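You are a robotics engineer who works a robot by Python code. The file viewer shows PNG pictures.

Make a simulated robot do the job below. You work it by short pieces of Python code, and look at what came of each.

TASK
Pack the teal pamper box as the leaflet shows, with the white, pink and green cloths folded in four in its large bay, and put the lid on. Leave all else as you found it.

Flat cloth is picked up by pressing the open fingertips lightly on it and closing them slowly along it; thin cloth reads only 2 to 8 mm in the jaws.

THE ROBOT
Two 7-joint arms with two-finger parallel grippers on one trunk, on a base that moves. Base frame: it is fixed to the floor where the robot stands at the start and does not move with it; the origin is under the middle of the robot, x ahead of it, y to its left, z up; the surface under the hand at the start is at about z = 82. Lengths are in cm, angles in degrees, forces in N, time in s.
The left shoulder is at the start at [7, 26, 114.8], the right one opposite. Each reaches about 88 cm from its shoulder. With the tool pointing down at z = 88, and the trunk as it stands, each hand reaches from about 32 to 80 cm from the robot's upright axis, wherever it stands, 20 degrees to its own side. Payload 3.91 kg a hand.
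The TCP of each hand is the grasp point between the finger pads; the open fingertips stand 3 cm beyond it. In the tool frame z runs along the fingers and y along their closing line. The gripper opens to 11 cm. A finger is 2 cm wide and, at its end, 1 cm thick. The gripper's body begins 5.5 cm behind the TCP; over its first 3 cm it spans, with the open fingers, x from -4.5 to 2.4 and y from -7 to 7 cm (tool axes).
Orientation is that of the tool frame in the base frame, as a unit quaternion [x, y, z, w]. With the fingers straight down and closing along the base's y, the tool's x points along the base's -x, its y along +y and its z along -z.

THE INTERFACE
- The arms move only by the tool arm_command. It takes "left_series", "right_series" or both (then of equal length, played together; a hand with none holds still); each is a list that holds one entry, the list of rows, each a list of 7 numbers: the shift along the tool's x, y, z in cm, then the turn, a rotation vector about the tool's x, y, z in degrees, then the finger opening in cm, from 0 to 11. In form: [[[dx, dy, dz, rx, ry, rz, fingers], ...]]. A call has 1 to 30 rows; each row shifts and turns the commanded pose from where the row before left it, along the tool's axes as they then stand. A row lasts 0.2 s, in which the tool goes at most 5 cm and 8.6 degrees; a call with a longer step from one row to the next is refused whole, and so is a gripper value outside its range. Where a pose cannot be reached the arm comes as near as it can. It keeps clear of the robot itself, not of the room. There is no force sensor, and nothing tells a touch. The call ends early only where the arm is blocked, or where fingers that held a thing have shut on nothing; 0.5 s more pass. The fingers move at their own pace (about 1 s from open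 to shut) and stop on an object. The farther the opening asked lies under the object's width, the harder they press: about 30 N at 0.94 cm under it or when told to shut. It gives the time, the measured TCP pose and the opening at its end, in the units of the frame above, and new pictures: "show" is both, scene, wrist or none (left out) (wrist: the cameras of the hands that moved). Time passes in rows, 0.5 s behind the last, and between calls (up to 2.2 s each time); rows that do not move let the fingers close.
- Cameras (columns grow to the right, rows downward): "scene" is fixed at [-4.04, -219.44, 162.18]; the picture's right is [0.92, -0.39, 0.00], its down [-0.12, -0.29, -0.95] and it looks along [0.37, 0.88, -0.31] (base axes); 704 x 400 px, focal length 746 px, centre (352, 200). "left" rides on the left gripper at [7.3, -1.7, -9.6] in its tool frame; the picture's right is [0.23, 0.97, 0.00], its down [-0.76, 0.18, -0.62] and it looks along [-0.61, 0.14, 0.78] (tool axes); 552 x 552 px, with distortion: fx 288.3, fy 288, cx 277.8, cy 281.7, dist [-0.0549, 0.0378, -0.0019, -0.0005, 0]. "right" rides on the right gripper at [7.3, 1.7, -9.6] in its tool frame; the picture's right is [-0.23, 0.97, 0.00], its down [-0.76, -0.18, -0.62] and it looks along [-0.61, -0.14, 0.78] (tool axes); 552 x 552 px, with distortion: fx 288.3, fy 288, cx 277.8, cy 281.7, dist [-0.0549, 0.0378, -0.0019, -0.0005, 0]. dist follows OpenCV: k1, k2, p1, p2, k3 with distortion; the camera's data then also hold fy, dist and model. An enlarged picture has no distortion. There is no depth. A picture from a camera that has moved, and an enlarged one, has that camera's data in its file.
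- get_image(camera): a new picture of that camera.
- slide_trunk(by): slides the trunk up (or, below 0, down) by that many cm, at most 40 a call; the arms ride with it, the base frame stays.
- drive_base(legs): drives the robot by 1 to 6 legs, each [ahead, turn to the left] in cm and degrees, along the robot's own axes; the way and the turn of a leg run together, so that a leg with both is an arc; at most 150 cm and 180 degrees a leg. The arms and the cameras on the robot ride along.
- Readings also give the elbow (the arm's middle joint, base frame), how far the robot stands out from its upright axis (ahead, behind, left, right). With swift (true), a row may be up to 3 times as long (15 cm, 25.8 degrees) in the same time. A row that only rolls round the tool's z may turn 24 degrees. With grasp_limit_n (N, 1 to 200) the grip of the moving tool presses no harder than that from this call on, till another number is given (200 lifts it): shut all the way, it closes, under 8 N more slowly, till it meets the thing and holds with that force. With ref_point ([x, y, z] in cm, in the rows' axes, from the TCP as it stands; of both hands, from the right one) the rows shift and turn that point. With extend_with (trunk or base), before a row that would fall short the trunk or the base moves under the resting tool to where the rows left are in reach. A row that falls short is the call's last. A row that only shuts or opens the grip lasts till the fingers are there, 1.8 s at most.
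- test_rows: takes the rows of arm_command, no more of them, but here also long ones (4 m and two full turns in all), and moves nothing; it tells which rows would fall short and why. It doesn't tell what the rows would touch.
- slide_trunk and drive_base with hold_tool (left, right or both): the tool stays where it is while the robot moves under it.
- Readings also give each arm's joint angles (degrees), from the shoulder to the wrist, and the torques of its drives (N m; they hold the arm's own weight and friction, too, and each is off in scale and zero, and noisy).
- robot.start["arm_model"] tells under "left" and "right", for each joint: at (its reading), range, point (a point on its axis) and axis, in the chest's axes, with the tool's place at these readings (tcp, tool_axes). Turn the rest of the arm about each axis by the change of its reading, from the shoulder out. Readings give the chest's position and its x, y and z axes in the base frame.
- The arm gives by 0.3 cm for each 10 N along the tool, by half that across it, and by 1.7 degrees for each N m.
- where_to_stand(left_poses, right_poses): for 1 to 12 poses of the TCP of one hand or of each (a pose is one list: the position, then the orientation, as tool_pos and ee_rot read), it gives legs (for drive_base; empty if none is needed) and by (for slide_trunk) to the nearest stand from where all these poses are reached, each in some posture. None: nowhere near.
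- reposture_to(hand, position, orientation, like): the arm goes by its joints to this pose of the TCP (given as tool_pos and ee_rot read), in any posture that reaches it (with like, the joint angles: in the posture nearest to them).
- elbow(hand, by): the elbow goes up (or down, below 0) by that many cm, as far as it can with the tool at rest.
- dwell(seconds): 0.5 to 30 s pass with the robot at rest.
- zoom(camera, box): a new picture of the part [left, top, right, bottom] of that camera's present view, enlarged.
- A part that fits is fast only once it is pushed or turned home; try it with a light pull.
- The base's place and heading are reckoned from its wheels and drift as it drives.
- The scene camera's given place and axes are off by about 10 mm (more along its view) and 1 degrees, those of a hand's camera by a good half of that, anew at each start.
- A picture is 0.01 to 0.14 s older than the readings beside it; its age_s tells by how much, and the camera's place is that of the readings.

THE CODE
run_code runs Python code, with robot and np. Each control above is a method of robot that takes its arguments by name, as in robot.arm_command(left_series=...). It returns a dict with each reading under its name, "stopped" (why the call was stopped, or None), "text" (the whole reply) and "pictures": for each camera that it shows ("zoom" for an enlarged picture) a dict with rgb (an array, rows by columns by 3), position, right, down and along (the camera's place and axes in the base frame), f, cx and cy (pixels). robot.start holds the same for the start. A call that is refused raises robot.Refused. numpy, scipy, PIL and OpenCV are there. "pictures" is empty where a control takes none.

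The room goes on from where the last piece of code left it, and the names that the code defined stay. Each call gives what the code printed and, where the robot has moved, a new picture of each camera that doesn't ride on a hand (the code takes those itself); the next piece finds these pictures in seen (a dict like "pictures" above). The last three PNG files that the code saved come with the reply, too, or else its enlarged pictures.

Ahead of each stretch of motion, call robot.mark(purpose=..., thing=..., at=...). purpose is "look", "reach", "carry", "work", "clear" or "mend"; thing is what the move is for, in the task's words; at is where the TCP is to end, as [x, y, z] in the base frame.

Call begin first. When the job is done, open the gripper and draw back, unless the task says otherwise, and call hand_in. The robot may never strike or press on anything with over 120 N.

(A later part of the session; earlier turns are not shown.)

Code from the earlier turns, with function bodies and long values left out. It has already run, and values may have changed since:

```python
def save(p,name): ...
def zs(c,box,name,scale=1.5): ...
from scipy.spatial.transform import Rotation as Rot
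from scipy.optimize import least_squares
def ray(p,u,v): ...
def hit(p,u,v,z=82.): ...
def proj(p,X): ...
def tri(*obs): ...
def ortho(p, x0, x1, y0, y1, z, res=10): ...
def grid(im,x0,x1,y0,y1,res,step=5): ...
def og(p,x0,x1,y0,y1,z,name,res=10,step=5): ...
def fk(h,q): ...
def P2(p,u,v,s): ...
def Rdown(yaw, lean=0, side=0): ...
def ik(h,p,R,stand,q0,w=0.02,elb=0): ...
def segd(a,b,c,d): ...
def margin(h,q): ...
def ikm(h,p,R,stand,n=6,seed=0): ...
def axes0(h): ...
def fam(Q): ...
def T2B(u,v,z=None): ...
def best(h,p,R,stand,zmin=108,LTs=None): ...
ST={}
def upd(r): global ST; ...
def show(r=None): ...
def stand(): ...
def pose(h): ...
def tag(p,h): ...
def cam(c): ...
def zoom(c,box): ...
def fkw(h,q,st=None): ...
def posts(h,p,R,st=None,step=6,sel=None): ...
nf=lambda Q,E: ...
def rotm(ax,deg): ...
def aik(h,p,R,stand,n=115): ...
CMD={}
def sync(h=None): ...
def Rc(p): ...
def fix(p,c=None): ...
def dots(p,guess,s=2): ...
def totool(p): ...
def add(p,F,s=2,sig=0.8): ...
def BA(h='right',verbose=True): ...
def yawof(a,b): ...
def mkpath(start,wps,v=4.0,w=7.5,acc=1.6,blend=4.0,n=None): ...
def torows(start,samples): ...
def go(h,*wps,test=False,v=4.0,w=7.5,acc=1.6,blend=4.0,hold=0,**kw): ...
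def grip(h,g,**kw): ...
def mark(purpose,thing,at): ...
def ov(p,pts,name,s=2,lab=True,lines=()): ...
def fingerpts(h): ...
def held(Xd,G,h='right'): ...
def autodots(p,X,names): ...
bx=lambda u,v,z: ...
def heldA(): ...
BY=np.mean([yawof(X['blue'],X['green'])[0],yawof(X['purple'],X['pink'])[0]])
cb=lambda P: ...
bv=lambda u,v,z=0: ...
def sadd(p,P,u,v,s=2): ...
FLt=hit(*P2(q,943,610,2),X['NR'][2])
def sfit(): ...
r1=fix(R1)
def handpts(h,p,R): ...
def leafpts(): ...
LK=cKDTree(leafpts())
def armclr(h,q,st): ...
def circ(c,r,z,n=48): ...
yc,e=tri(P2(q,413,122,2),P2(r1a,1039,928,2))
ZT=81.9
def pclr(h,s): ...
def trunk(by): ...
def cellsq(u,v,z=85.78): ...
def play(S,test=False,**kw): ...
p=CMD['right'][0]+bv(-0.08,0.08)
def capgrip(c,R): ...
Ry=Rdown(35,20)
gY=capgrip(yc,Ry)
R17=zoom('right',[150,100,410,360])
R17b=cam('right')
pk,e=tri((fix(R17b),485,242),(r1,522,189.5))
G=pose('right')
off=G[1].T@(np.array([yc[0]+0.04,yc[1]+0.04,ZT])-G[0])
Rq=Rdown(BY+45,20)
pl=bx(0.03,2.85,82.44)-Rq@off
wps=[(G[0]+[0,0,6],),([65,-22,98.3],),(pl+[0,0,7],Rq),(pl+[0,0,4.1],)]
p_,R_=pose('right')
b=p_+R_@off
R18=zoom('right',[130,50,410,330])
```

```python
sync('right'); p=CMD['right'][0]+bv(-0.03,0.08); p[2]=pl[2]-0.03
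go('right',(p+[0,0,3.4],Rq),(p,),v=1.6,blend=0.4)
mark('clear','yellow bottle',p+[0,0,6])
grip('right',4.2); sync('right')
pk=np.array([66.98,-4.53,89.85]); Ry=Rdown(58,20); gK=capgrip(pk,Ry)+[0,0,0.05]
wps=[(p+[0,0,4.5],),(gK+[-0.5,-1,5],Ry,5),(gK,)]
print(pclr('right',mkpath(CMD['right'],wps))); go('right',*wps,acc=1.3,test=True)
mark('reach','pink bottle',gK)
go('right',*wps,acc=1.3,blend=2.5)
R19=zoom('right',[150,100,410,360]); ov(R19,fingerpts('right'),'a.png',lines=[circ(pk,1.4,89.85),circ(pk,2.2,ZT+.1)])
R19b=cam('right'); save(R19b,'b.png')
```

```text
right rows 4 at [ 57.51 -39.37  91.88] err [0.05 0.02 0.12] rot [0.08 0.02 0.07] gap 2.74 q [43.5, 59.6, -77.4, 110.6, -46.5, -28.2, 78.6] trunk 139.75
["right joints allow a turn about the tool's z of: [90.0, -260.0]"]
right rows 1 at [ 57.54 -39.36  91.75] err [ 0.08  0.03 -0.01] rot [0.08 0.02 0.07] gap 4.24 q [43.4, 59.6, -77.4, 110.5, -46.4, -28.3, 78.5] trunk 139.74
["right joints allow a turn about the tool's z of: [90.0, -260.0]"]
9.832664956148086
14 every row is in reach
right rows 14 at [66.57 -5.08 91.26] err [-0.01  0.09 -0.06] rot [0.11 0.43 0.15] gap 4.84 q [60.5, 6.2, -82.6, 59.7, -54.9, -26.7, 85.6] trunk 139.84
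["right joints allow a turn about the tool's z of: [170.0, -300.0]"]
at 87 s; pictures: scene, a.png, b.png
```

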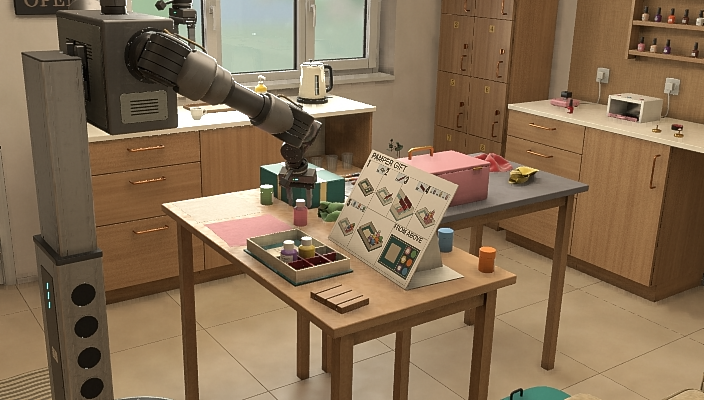

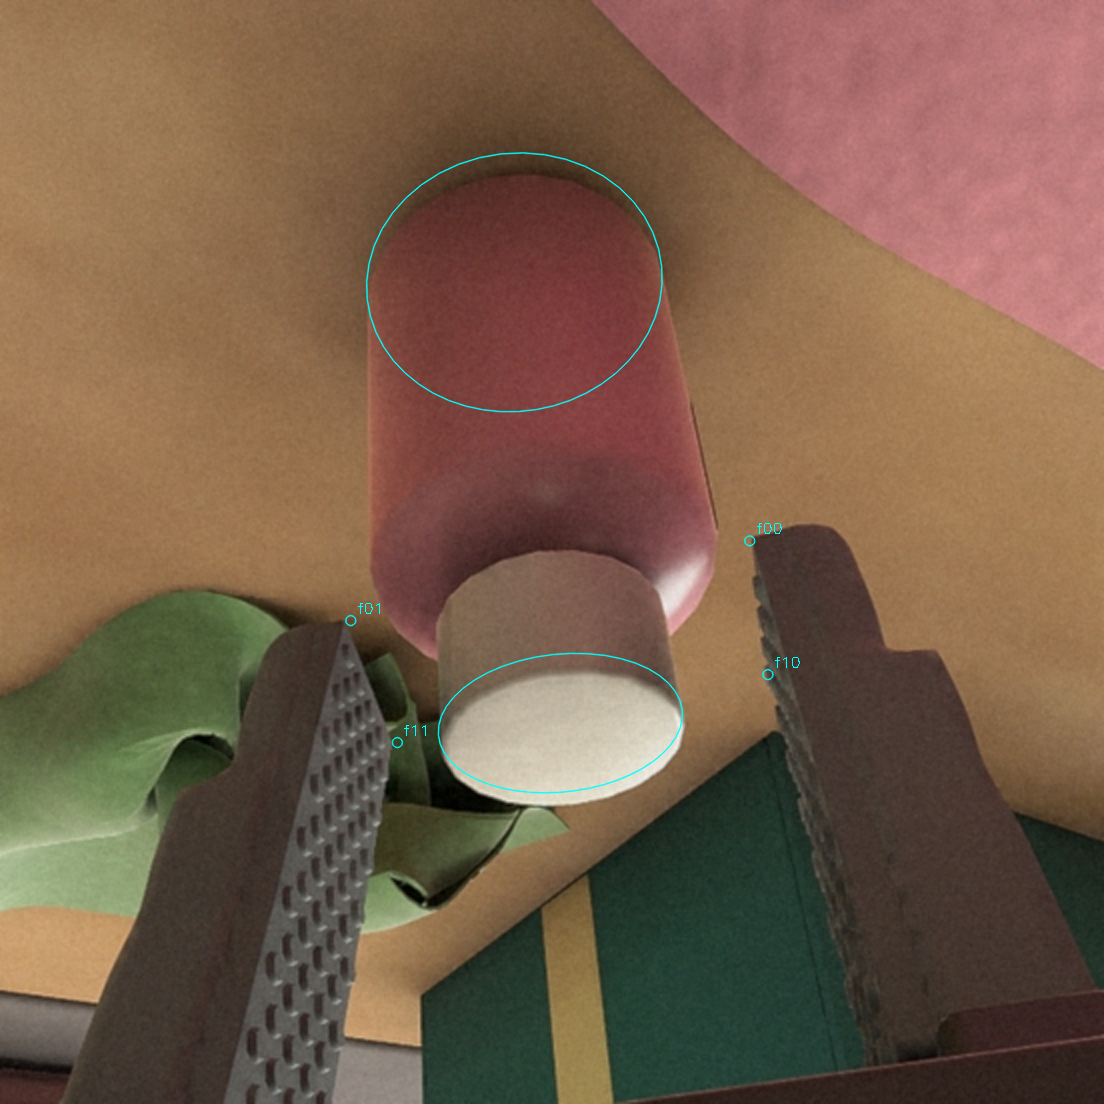

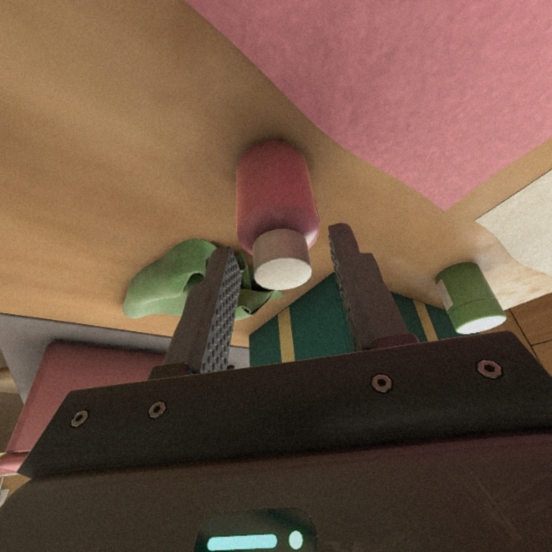

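```python
R19c=zs('right',[420,245,525,350],'c.png',1.5)
mark('work','pink bottle',gK)
grip('right',0); G=pose('right'); sync('right')
off=G[1].T@(np.array([67.1,-4.33,ZT])-G[0]); off[1]=0; print(off)
Rq=Rdown(BY+45,20); pl=bx(5.53,2.85,82.44)-Rq@off
wps=[(G[0]+[0,0,6],),(pl+[0,0,6.3],Rq),(pl+[0,0,4.1],)]
mark('carry','pink bottle',pl); print(pclr('right',mkpath(CMD['right'],wps+[(pl,)])))
go('right',*wps,blend=2.5)
p_,R_=pose('right'); b=p_+R_@off; print(cb(b),ST['right_elbow'])
R18=zoom('right',[130,50,410,330]); ov(R18,{},'a.png',lines=[circ(b,2.2,b[2]+.1),cellsq(5.5,2.83)])
Sz=zs('scene',[260,215,370,278],'b.png',2)
```

```text
right rows 1 at [66.6  -5.12 91.23] err [ 0.02  0.05 -0.09] rot [0.02 0.37 0.13] gap 2.74 q [60.5, 6.1, -82.6, 59.5, -55.0, -26.7, 85.5] trunk 139.83
["right joints allow a turn about the tool's z of: [170.0, -300.0]"]
[2.28 0.   9.09]
9.443046793996581
STOPPED t: 90.7
left_tool_pos: [38.44, 33.05, 136.59]
left_ee_rot: [-0.133, 0.991, 0.001, -0.001]
left_finger_gap: 11.0
left_joint angles: [-18.5, 138.0, 24.1, 112.3, -67.5, 39.9, 139.0]
left_joint torques: [13.25, 10.71, 5.37, -4.37, 0.01, 0.06, 0.12]
left_elbow: [13.4, 34.1, 166.4]
right_tool_pos: [64.53, -22.35, 97.68]
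right_ee_rot: [-0.478, 0.861, 0.085, 0.151]
right_finger_gap: 0.0
right_joint angles: [59.2, 34.1, -75.5, 97.4, -67.6, -29.7, 97.1]
right_joint torques: [20.51, 0.53, 7.95, 2.78, 0.92, -0.06, 0.14]
right_elbow: [54.8, -53.1, 123.5]
right joints allow a turn about the tool's z of: [80.0, -290.0]
trunk travel left (down, up): [-90.8, 3.2]
robot x, y, heading: [8.43, -19.38, 15.1]
stands out: [57.0, 28.0, 59.0, 52.0]
chest position: [8.53, -19.55, 139.8]
chest axes: [[0.9644, 0.2644, 0.0002], [-0.2644, 0.9644, 0.0008], [0.0, -0.0008, 1.0]]
stopped in row 8 (right hand): the held thing left the tool; the commanded pose is now the measured one
[10.83 18.   88.35] [54.8, -53.1, 123.5]
at 91 s; pictures: scene, c.png, a.png, b.png
```

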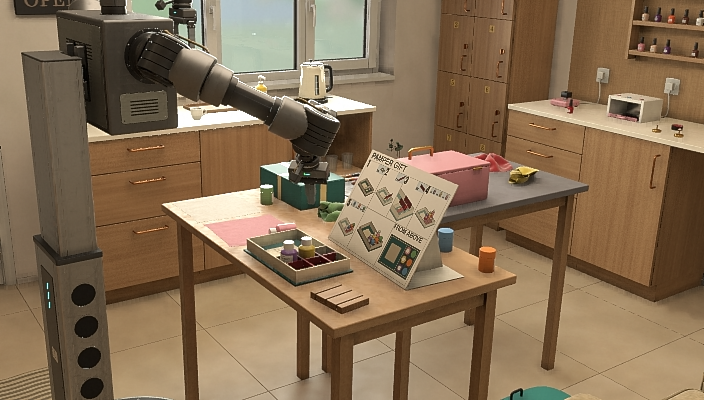

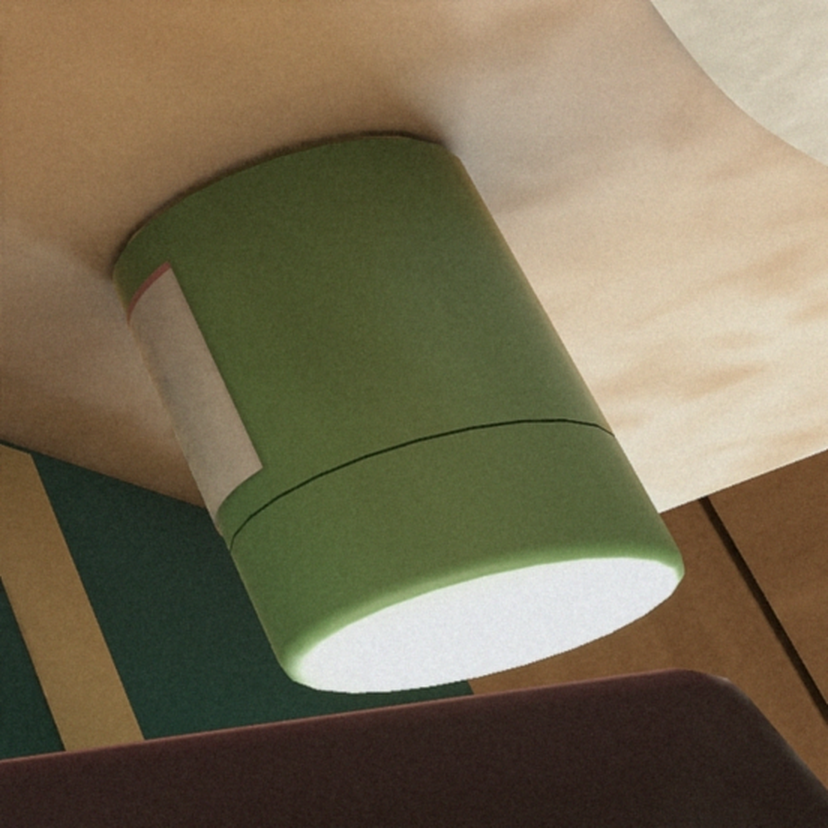

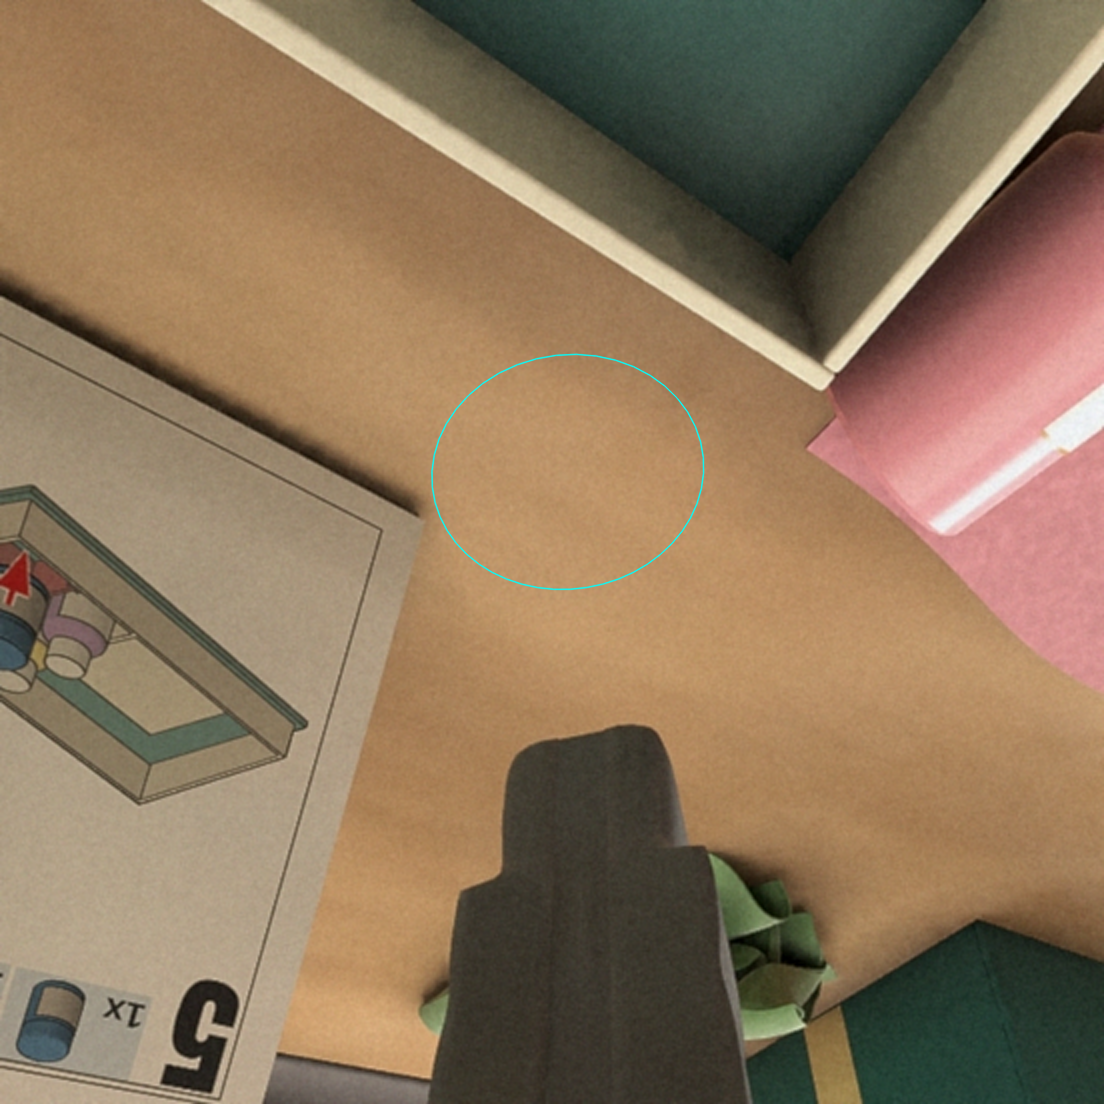

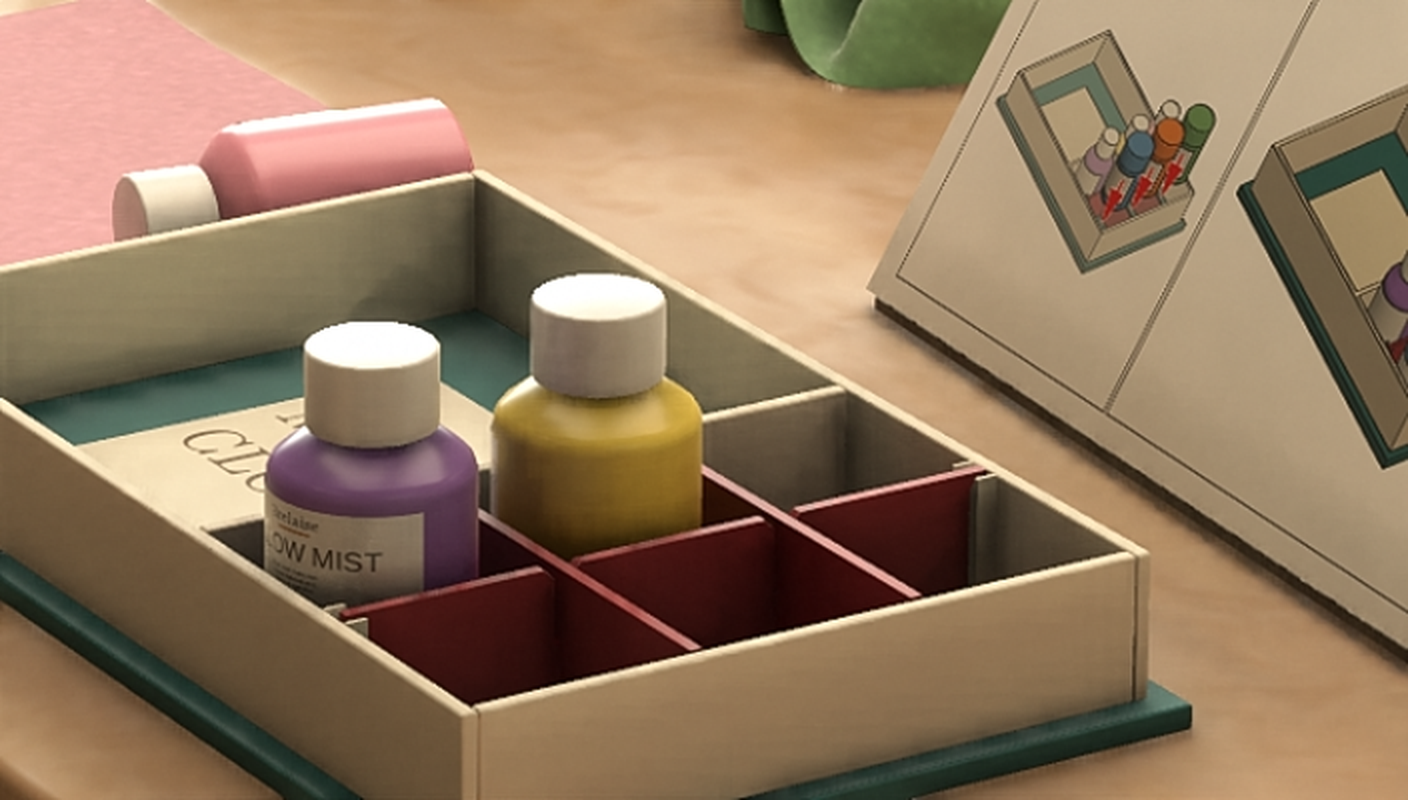

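```python
R20=cam('right'); save(R20,'a.png')
R20a=zs('right',[300,20,520,240],'b.png',2)
S20=zs('scene',[255,210,315,244],'c.png',2)
```

```text
at 91 s; pictures: a.png, b.png, c.png
```

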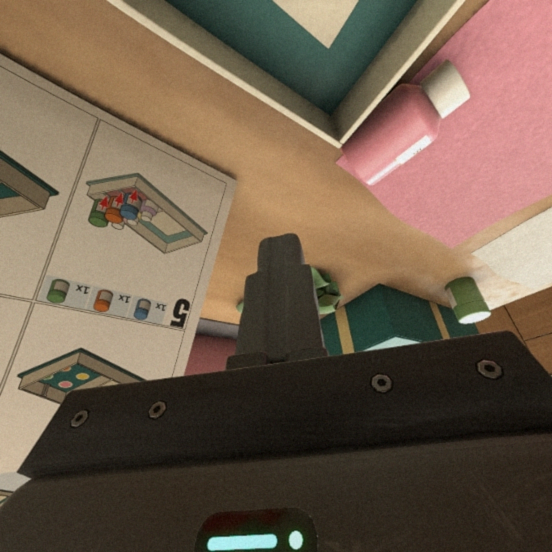

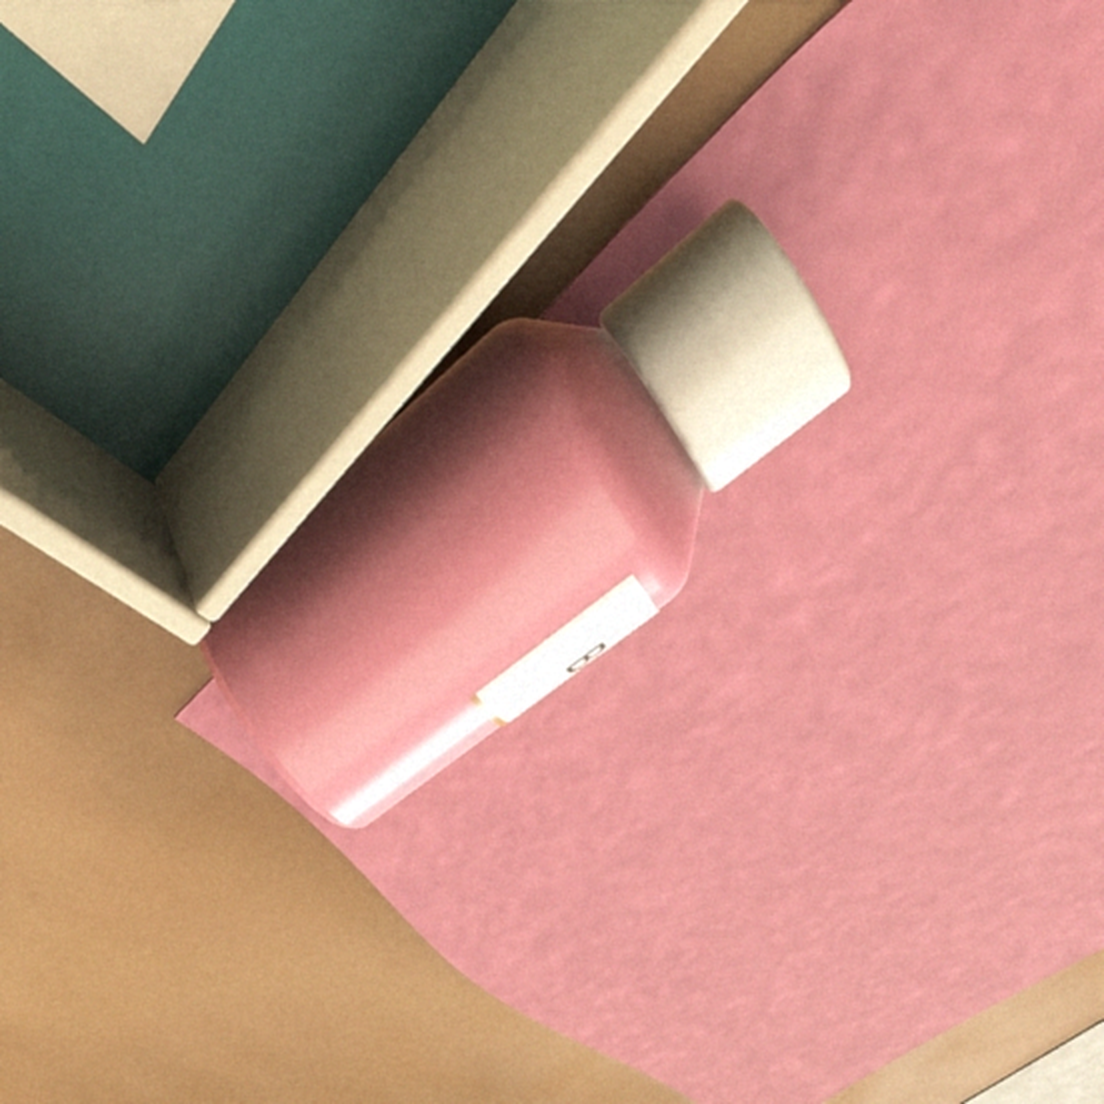

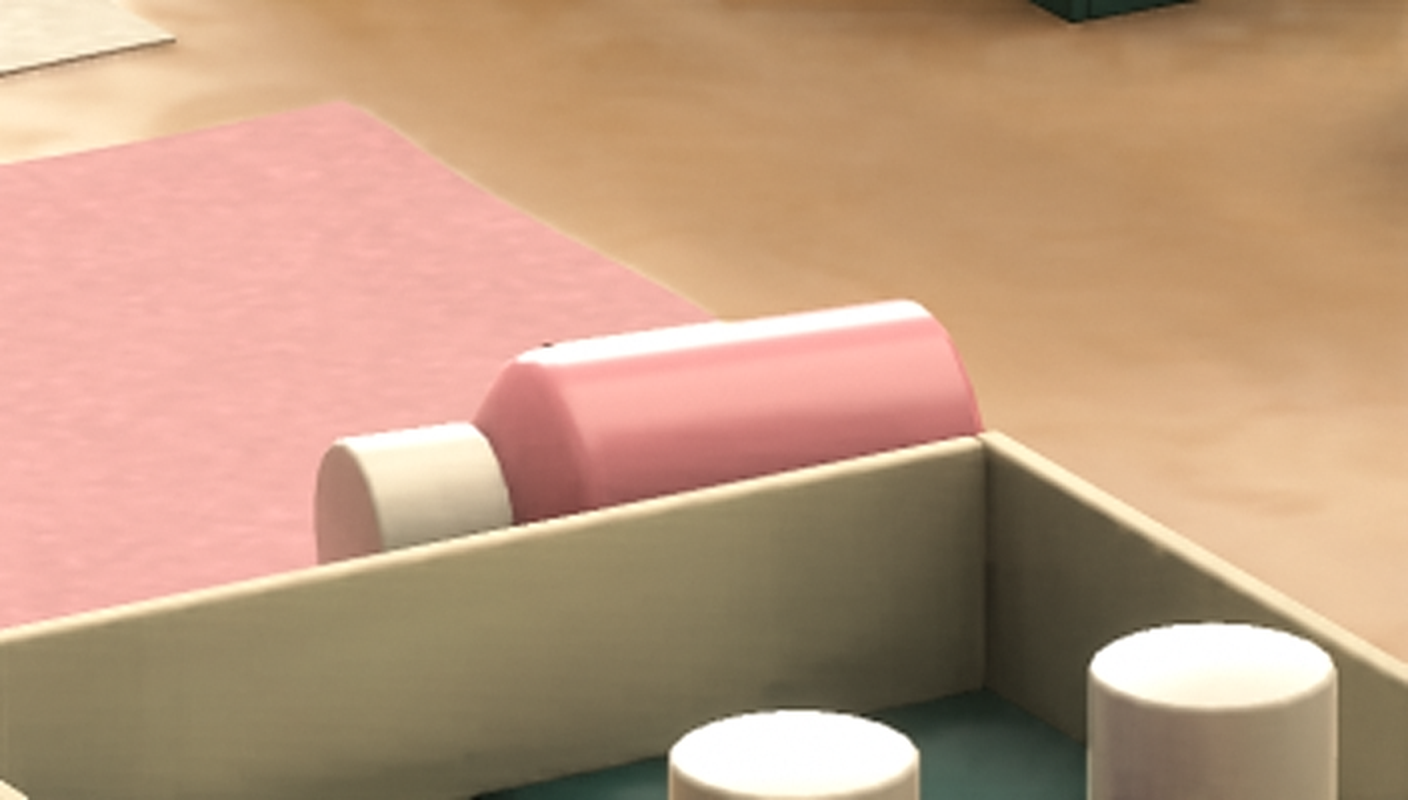

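```python
q=fix(R20a); zc=ZT+0.12+2.2
def ring(c,a,r,n=40):
    a=a/np.linalg.norm(a); e1=np.cross(a,[0,0,1.]) if abs(a[2])<0.99 else np.array([1.,0,0]); e1/=np.linalg.norm(e1); e2=np.cross(a,e1); t=np.linspace(0,2*np.pi,n)[:,None]
    return c+r*(np.cos(t)*e1+np.sin(t)*e2)
# silhouette lines of body and cap: planes through the camera, tangent to the cylinder
def plane(p,a,b):
    o,d1=ray(*P2(p,*a,2)); _,d2=ray(*P2(p,*b,2)); n=np.cross(d1,d2); return o,n/np.linalg.norm(n)
pls=[(plane(q,(368,826),(672,596)),2.2),(plane(q,(420,392),(490,330)),2.2),(plane(q,(610,308),(725,205)),1.4),(plane(q,(720,488),(848,389)),1.4)]
def f(x):
    r=[]
    for (o,n),rad in pls:
        for s in (-2,2):
            c=np.array([x[0]+s*np.cos(x[2]),x[1]+s*np.sin(x[2]),x[3]]); r.append(abs((c-o)@n)-rad)
    return r+[(x[0]-59),(x[3]-zc)*0.3]
s=least_squares(f,[59,-14,0,zc]); print(s.x,np.degrees(s.x[2]),s.fun)
a=np.array([np.cos(s.x[2]),np.sin(s.x[2]),0]); c0=np.array([s.x[0],s.x[1],s.x[3]])
mid=hit(*P2(q,794,291,2),c0[2]); top=c0+a*((mid-c0)@a); print('cap top',top,cb(top),'base',cb(top+7.95*a))
ov(R20a,{'FL':FLt},'a.png',lines=[ring(top,a,1.4),ring(top+1.75*a,a,1.4),ring(top+2.7*a,a,2.2),ring(top+7.95*a,a,2.2)])
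print(cb(hit(*P2(q,197,643,2),85.78)),cb(hit(*P2(q,745,2,2),85.78)))
```

```text
[ 59.   -15.14   0.06  84.37] 3.6621125186548737 [-0.02  0.04  0.02  0.12 -0.03 -0.07  0.    0.02 -0.    0.04]
cap top [ 54.11 -15.46  84.37] [ 1.56 26.37 84.37] base [ 9.41 25.08 84.37]
[ 8.5  22.16 85.78] [ 0.4  22.15 85.78]
at 91 s; pictures: a.png
```

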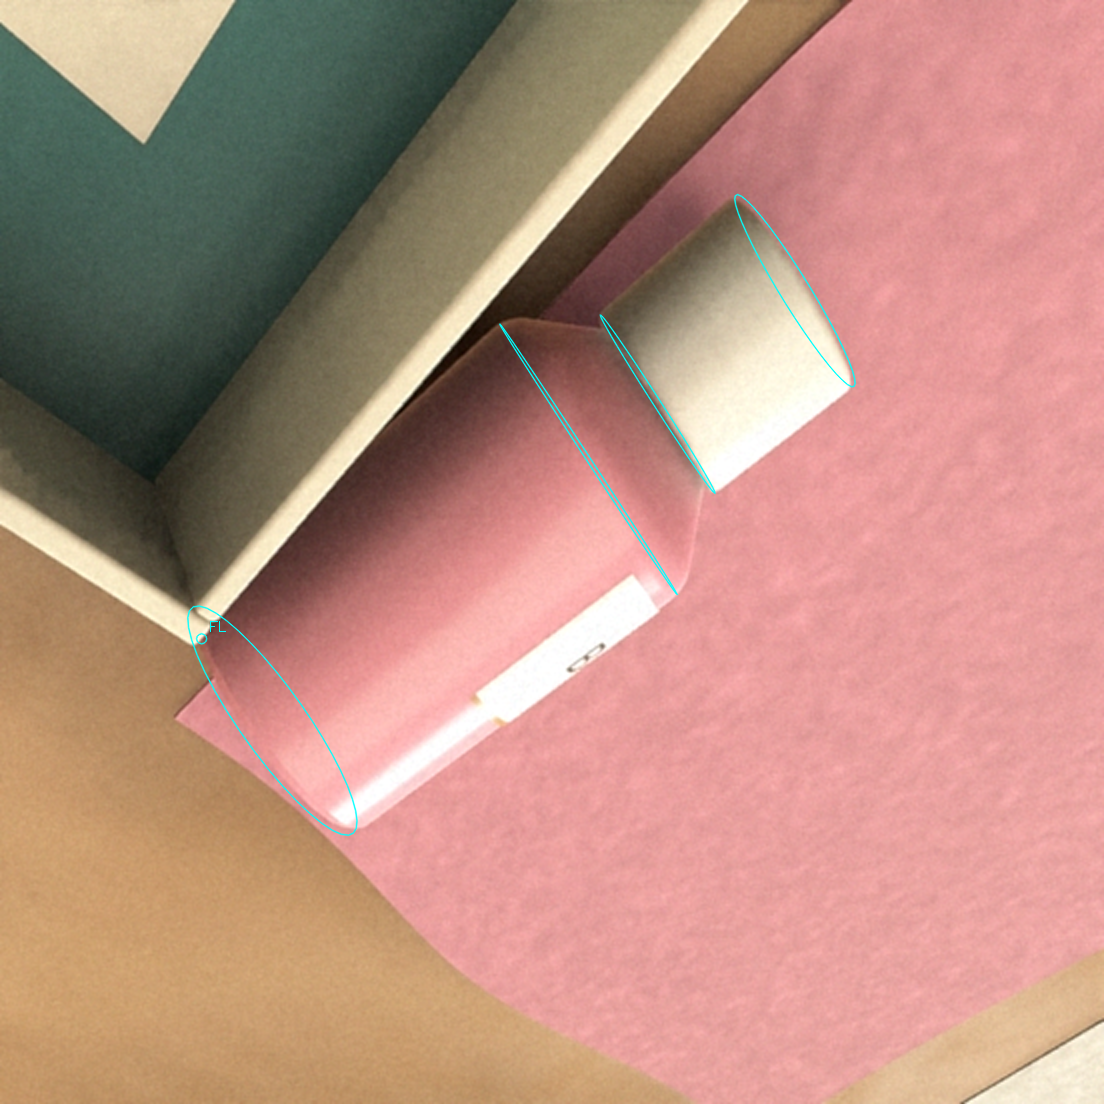

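```python
hb=3.7; ab=np.array([np.cos(np.radians(hb)),np.sin(np.radians(hb)),0]); top=np.array([54.11,-15.46,84.3])
def bestq(h,p,R,st=None,sel=nf):
    r=aik(h,p,R,st or stand(),60)
    if r is None: return None
    k=sel(r[0],r[1])
    if not k.any(): return None
    Q,E,M=[a[k] for a in r]; i=np.argmax(M); return int(M[i]),Q[i].round(),E[i].round()
for name,Rk in (('under45',Rdown(hb,45)),('under35',Rdown(hb,35)),('top40',Rdown(hb+180,-40)),('top45',Rdown(hb+180,-45))):
    g=top+ab*1.08+[0,0,-0.45]-3*Rk[:,2]
    print(name,g,bestq('right',g,Rk),'up',bestq('right',g+[0,0,10],Rk))
    lean={'under45':-45,'under35':-55,'top40':50,'top45':45}[name]
    ob=Rk.T@(top+7.95*ab-g)
    for yaw in ((-107,-77,-47) if lean<0 else (73,103,133,163)):
        R=Rdown(yaw,lean); p=bx(5.53,2.85,82.44)-R@ob
        print('    ',yaw,R@(Rk.T@ab),bestq('right',p,R),'turn %.0f'%np.degrees(Rot.from_matrix(R@Rk.T).magnitude()),'clr %.1f'%LK.query(handpts('right',p,R))[0].min())
```

```text
under45 [ 53.07 -15.53  85.97] (27, array([  46.,   13., -119.,   93.,   33.,  -88.,   94.]), array([ 49., -42., 113.])) up (14, array([  46.,   20.,  -98.,  112.,   -2., -101.,  108.]), array([ 50., -45., 114.]))
     -107 [ 0.  0. -1.] (44, array([  54.,   62., -103.,   94.,   -8.,    6., -126.]), array([ 46., -69., 127.])) turn 133 clr 12.0
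     -77 [ 0.  0. -1.] (27, array([  69.,   52., -120.,   78.,  -17.,   34., -143.]), array([ 52., -64., 129.])) turn 115 clr 7.5
     -47 [-0.  0. -1.] (13, array([  65.,   32., -106.,   40.,  -71.,   50.,  158.]), array([ 56., -52., 125.])) turn 101 clr 4.7
under35 [ 53.47 -15.5   86.31] (32, array([ 29.,  15., -91.,  93.,  51., -82.,  51.]), array([ 41., -45., 107.])) up (15, array([ 31.,  20., -75., 113.,  -0., -99.,  85.]), array([ 44., -47., 109.]))
     -107 [-0. -0. -1.] (43, array([  45.,   62.,  -97.,   89.,    2.,   17., -129.]), array([ 44., -70., 125.])) turn 133 clr 11.3
     -77 [ 0. -0. -1.] (28, array([  62.,   52., -116.,   70.,  -10.,   47., -143.]), array([ 51., -64., 127.])) turn 115 clr 6.6
     -47 [ 0. -0. -1.] (13, array([  53.,   28., -134.,   16.,   59.,   92.,  -95.]), array([ 52., -51., 117.])) turn 101 clr 3.1
top40 [ 53.26 -15.51  86.15] (30, array([  36.,   15., -107.,   92.,   53.,  -84., -117.]), array([ 45., -43., 109.])) up (15, array([ 38.,  21., -86., 113.,  -2., -99., -82.]), array([ 47., -47., 111.]))
     73 [ 0. -0. -1.] (52, array([ 21.,  59., -53.,  91., -28.,   9.,  39.]), array([ 40., -70., 120.])) turn 133 clr 11.9
     103 [ 0.  0. -1.] (50, array([ 56.,  53., -97.,  72., -33.,  38.,  25.]), array([ 50., -65., 125.])) turn 115 clr 7.9
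     133 [ 0.  0. -1.] (25, array([  67.,   29., -122.,   37.,  -59.,   67.,  -16.]), array([ 56., -50., 125.])) turn 101 clr 4.4
     163 [-0.  0. -1.] None turn 92 clr 0.7
top45 [ 53.07 -15.53  85.97] (28, array([  47.,   10., -104.,   91.,  -55.,  -87.,  -13.]), array([ 49., -39., 114.])) up (14, array([  47.,   20., -101.,  112.,    3., -101.,  -74.]), array([ 50., -45., 114.]))
     73 [ 0.  0. -1.] (50, array([ 25.,  59., -56.,  93., -31.,   3.,  42.]), array([ 41., -70., 121.])) turn 133 clr 12.1
     103 [ 0.  0. -1.] (46, array([  60.,   54., -100.,   76.,  -33.,   32.,   27.]), array([ 50., -65., 127.])) turn 115 clr 8.3
     133 [ 0.  0. -1.] (29, array([  70.,   35., -117.,   51.,  -54.,   54.,   -7.]), array([ 56., -54., 127.])) turn 101 clr 5.4
     163 [-0.  0. -1.] None turn 92 clr 0.5
at 91 s; pictures: none, as the robot has not moved
```

```python
sync('right')
Rk=Rdown(hb+180,-40); g=top+ab*0.98+[0,0,-0.42]-3*Rk[:,2]; pre=g-4*Rk[:,2]+[0,0,1.5]
posts('right',g,Rk,None,9,nf)
wps=[([57,-20,97],Rdown(120,0),4.2),(pre,Rk,4.2)]
go('right',*wps,(g,),test=True,w=8.3)
for s_ in mkpath(CMD['right'],wps,w=8.3)[::3]: print(s_[0],s_[1][:,2],handpts('right',s_[0],s_[1])[:,2].min().round(1),bestq('right',s_[0],s_[1]))
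```

```text
[  70.  -15. -146.   90.  -68.  -52.   46.] [ 51. -23. 125.] 1
   [  67.  -10. -138.   89.  -72.  -57.   39.] [ 52. -26. 123.] 9
   [  64.   -5. -130.   89.  -75.  -62.   33.] [ 52. -29. 121.] 9
   [  60.   -1. -122.   88.  -77.  -68.   26.] [ 52. -31. 119.] 7
   [  56.    2. -114.   88.  -77.  -72.   19.] [ 51. -33. 118.] 7
   [  53.    5. -109.   88.  -76.  -76.   12.] [ 51. -35. 116.] 8
   [  37.   15. -107.   93.   49.  -85. -113.] [ 45. -44. 110.] 30
   [  39.   16. -107.   94.   38.  -85. -102.] [ 46. -44. 110.] 30
   [  40.   16. -107.   95.   33.  -85.  -97.] [ 46. -44. 111.] 30
   [  40.   17. -106.   95.   28.  -86.  -93.] [ 47. -44. 111.] 29
   [  35.   13. -106.   91.   61.  -83. -126.] [ 44. -43. 109.] 23
   [  41.   17. -105.   96.   18.  -86.  -85.] [ 47. -45. 111.] 29
   [  51.    7. -104.   89.  -74.  -79.    5.] [ 50. -37. 115.] 10
   [  41.   18. -103.   96.    8.  -86.  -76.] [ 47. -45. 112.] 29
   [  32.   12. -102.   90.   69.  -81. -137.] [ 42. -43. 107.] 15
   [  31.   12. -102.   90.   70.  -80. -138.] [ 42. -43. 107.] 14
   [  31.   12. -101.   89.   71.  -80. -140.] [ 41. -42. 107.] 13
   [  48.    9. -100.   90.  -68.  -81.   -4.] [ 50. -38. 114.] 16
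   [ 42.  17. -99.  96. -17. -86. -55.] [ 48. -44. 112.] 29
   [ 47.  10. -98.  91. -64. -82. -10.] [ 49. -39. 114.] 20
   [ 43.  16. -98.  95. -27. -86. -46.] [ 48. -44. 112.] 29
   [ 46.  12. -97.  92. -59. -83. -16.] [ 49. -40. 113.] 25
   [  28.   11.  -97.   89.   75.  -78. -147.] [ 40. -42. 106.] 9
   [ 45.  13. -96.  93. -53. -84. -23.] [ 49. -41. 113.] 31
   [ 44.  14. -96.  93. -49. -85. -26.] [ 49. -42. 113.] 30
   [  25.   10.  -92.   88.   76.  -75. -153.] [ 38. -42. 105.] 8
   [  21.    9.  -86.   88.   77.  -71. -160.] [ 36. -42. 104.] 7
   [  16.    7.  -78.   88.   76.  -67. -166.] [ 33. -41. 104.] 6
   [ -1.  -6. -45.  91.  64. -48. 170.] [ 22. -36. 102.] 2
   [ -5. -12. -36.  92.  59. -42. 164.] [ 19. -34. 103.] 8
   [ -9. -19. -26.  93.  52. -38. 157.] [ 16. -30. 104.] 4
21 every row is in reach
[ 64.3  -22.28  97.66] [ 0.17  0.29 -0.94] 102.0 (36, array([  79.,   33., -109.,  100.,  -48.,  -20.,  106.]), array([ 58., -51., 132.]))
[ 61.76 -21.48  97.43] [ 0.08  0.21 -0.97] 102.0 (31, array([  81.,   28., -112.,  100.,  -52.,  -15.,   92.]), array([ 59., -48., 133.]))
[ 58.87 -20.58  97.17] [ 0.01  0.09 -1.  ] 102.2 (28, array([  85.,   20., -119.,  100.,  -55.,  -10.,   78.]), array([ 60., -43., 135.]))
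[ 56.24 -19.49  96.26] [ 0.08 -0.04 -1.  ] 101.1 (21, array([  88.,   10., -126.,  101.,  -58.,  -12.,   68.]), array([ 59., -37., 137.]))
[ 54.09 -18.04  94.16] [ 0.31 -0.08 -0.95] 97.3 (15, array([  85.,   -1., -131.,  103.,  -65.,  -28.,   64.]), array([ 57., -30., 134.]))
[ 51.94 -16.59  92.06] [ 0.53 -0.03 -0.85] 93.9 (16, array([ 29.,  19., -77., 108.,  -0., -98., -79.]), array([ 42., -47., 108.]))
[ 50.6  -15.69  90.74] [ 0.64  0.04 -0.77] 92.1 (19, array([  41.,   19., -100.,  107.,   -1.,  -95.,  -71.]), array([ 48., -45., 112.]))
at 91 s; pictures: scene
```

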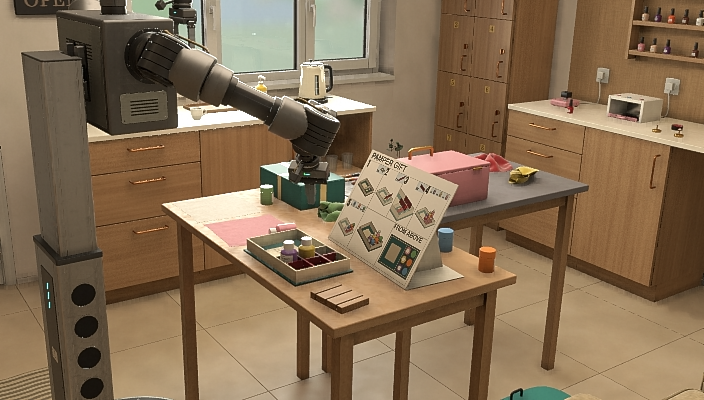

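```python
mark('mend','pink bottle',g)
go('right',*wps,w=8.3); print(ST['right_elbow'])
R21=zoom('right',[130,120,430,420]); ov(R21,fingerpts('right'),'a.png',lines=[ring(top,ab,1.4),ring(top+1.75*ab,ab,1.4),ring(top+2.7*ab,ab,2.2),ring(top+7.95*ab,ab,2.2)])
S21=zs('scene',[200,150,360,280],'b.png',2)
```

```text
right rows 19 at [ 50.66 -15.55  90.77] err [0.06 0.14 0.03] rot [-0.09 -0.14 -0.08] gap 4.19 q [73.0, -17.5, -142.5, 100.2, -83.7, -50.7, 61.8] trunk 139.79
["right joints allow a turn about the tool's z of: [110.0, -230.0]"]
[50.7, -21.2, 127.1]
at 95 s; pictures: scene, a.png, b.png
```

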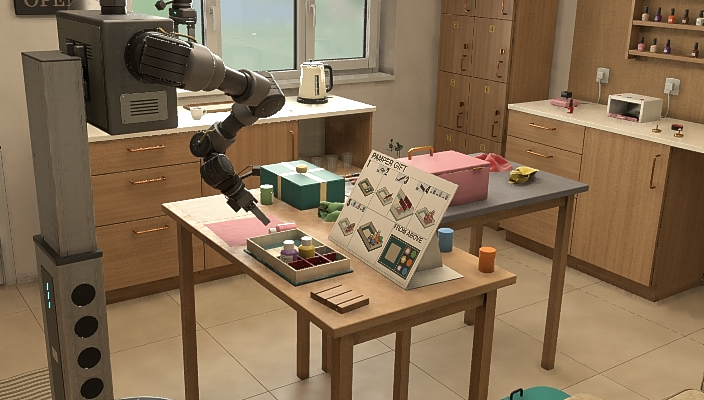

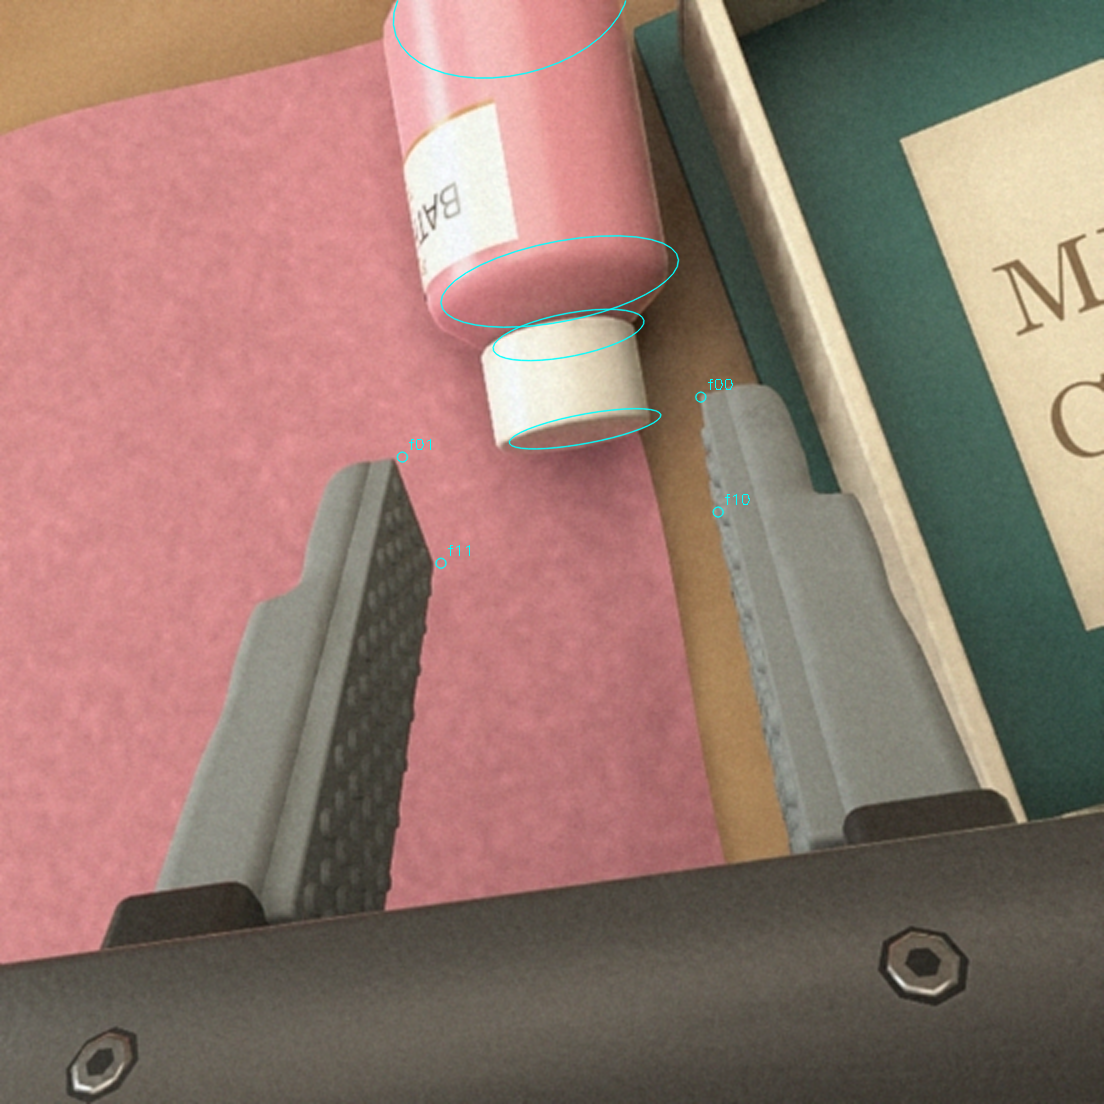

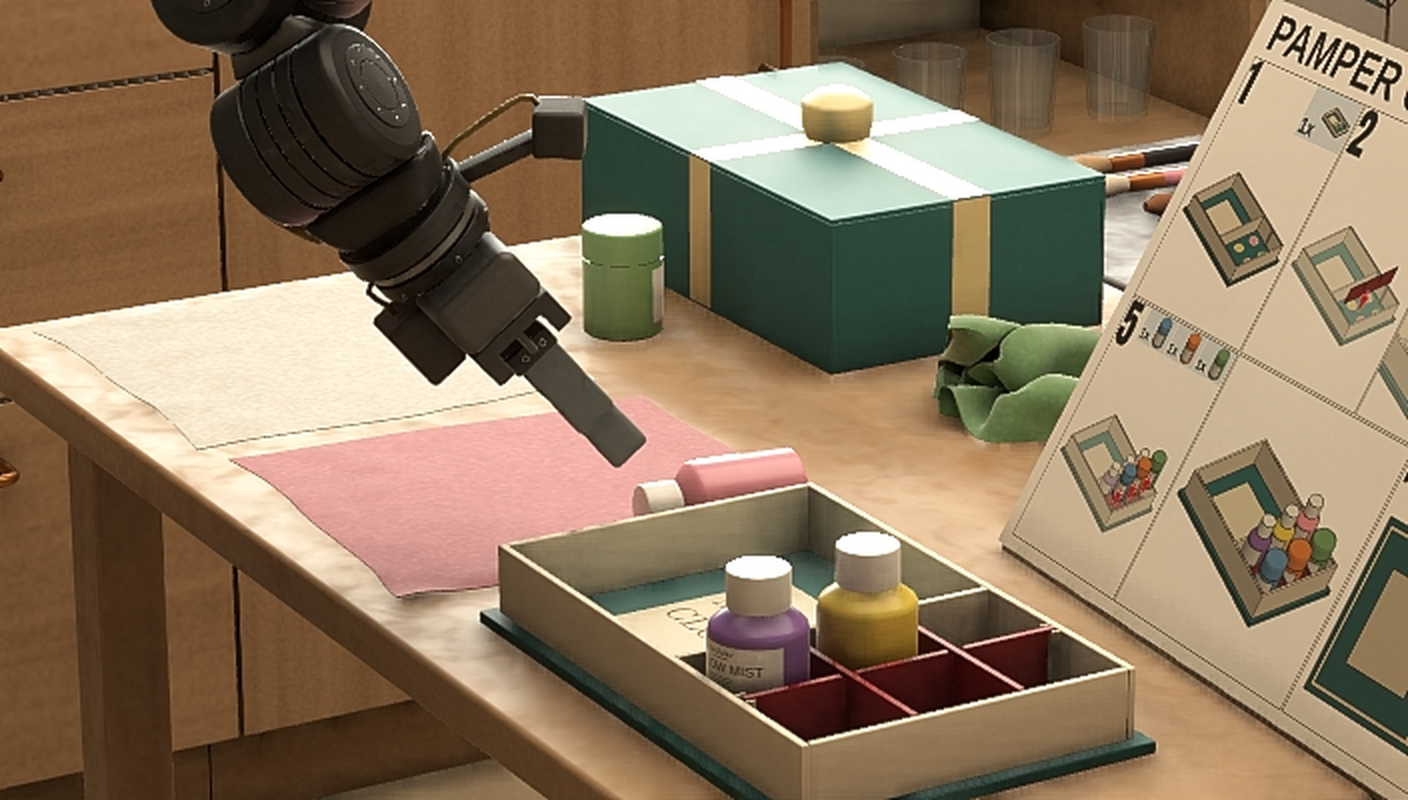

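```python
top=np.array([54.05,-15.24,84.3]); g=top+ab*0.98+[0,0,-0.42]-3*Rk[:,2]
sync('right'); go('right',(g,Rk,4.0),test=True,v=2)
go('right',(g,Rk,4.0),v=2)
grip('right',0,grasp_limit_n=30); G=pose('right'); sync('right')
R22=zoom('right',[150,100,410,360]); ov(R22,fingerpts('right'),'a.png',lines=[ring(top,ab,1.4),ring(top+1.75*ab,ab,1.4),ring(top+2.7*ab,ab,2.2),ring(top+7.95*ab,ab,2.2)])
off=G[1].T@(top+7.95*ab-G[0]); off[1]=0; print(off)
Rq=Rdown(BY+80,50); pl=bx(5.53,2.85,82.44)-Rq@off
wps=[(G[0]+[1,0,7],),([58,-20,100],Rdown(140,0)),(pl+[0,0,9],Rq),(pl+[0,0,4.2],)]
go('right',*wps,w=8.3,blend=3,test=True)
for s_ in mkpath(CMD['right'],wps,w=8.3,blend=3)[::2]: print(s_[0],'base',cb(s_[0]+s_[1]@off),handpts('right',s_[0],s_[1])[:,2].min().round(1),LK.query(handpts('right',s_[0],s_[1]))[0].min().round(1))
```

```text
4 every row is in reach
right rows 4 at [ 52.99 -15.38  86.09] err [-0.11 -0.08 -0.09] rot [-0.09 -0.14 -0.08] gap 4.19 q [66.5, -9.6, -137.2, 89.0, -72.7, -57.8, 39.1] trunk 139.81
["right joints allow a turn about the tool's z of: [360.0, -210.0]"]
right rows 1 at [ 53.03 -15.39  86.14] err [-0.07 -0.09 -0.04] rot [-0.1  -0.03 -0.08] gap 2.72 q [66.6, -9.5, -137.1, 89.0, -72.7, -57.7, 39.0] trunk 139.81
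["right joints allow a turn about the tool's z of: [360.0, -210.0]"]
[5.69 0.   7.18]
21 every row is in reach
[ 53.16 -15.39  87.06] base [ 9.51 25.18 85.22] 88.4 22.2
[ 54.06 -15.53  92.71] base [10.34 24.8  90.82] 94.1 24.1
[ 55.15 -16.69  95.07] base [10.24 22.01 91.55] 97.3 22.1
[ 56.24 -17.95  96.96] base [ 9.59 19.52 91.86] 100.4 19.9
[ 57.33 -19.22  98.84] base [ 8.54 17.5  92.36] 103.5 18.4
[ 58.49 -21.76 100.04] base [ 7.39 15.06 92.45] 105.1 16.4
[ 59.77 -26.36 100.14] base [ 6.54 11.52 91.68] 104.2 15.2
[ 61.04 -30.95 100.24] base [ 5.91  8.3  91.25] 102.6 14.4
[ 62.32 -35.55 100.34] base [ 5.57  5.28 91.19] 100.1 13.9
[ 63.35 -39.26  98.92] base [ 5.53  2.92 89.94] 96.7 12.8
[ 63.37 -39.32  95.62] base [ 5.53  2.85 86.64] 93.4 11.2
at 99 s; pictures: scene, a.png
```

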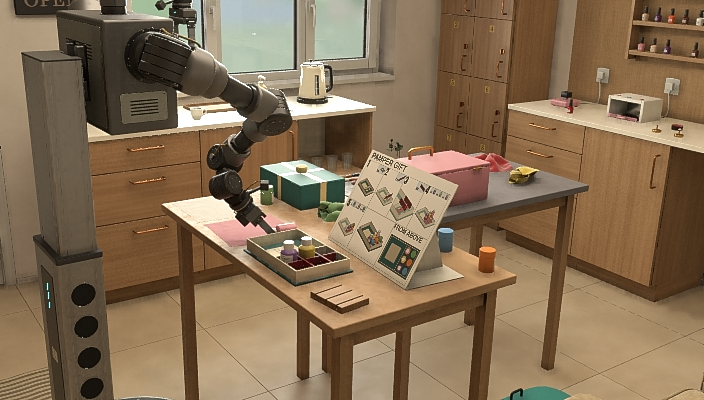

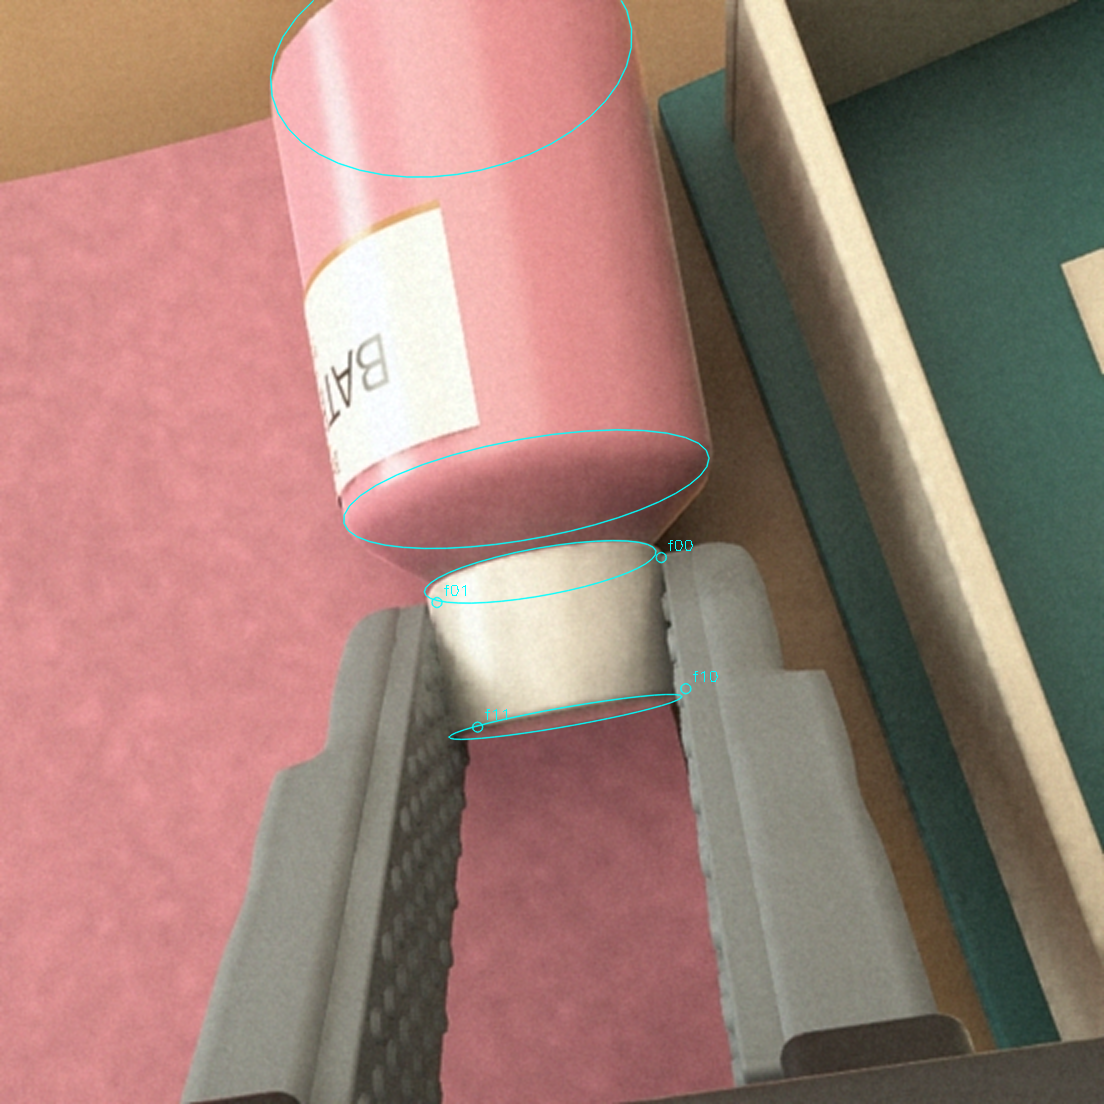

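```python
Rq=Rdown(BY+88,50); pl=bx(5.53,2.85,82.44)-Rq@off
wps=[(G[0]+[1,0,7],),([58,-20,100],Rdown(140,0)),(pl+[0,0,9],Rq),(pl+[0,0,4.3],)]
mark('carry','pink bottle',pl)
go('right',*wps,w=7.5,v=3.2,acc=1.0,blend=3)
p_,R_=pose('right'); b=p_+R_@off; print(cb(b),ST['right_elbow'])
R23=zoom('right',[130,0,430,300]); ov(R23,{},'a.png',lines=[circ(b,2.2,b[2]+.1),cellsq(5.5,2.83)])
Sz=zs('scene',[260,215,370,278],'b.png',2)
```

```text
right rows 23 at [ 63.72 -39.35  95.6 ] err [ 0.1  -0.06 -0.12] rot [ 0.01 -0.06  0.05] gap 2.72 q [62.9, 58.3, -101.9, 81.7, -28.6, 35.3, 32.4] trunk 139.81
["right joints allow a turn about the tool's z of: [160.0, -220.0]"]
[ 5.62  2.77 86.62] [49.2, -67.0, 129.0]
at 104 s; pictures: scene, a.png, b.png
```

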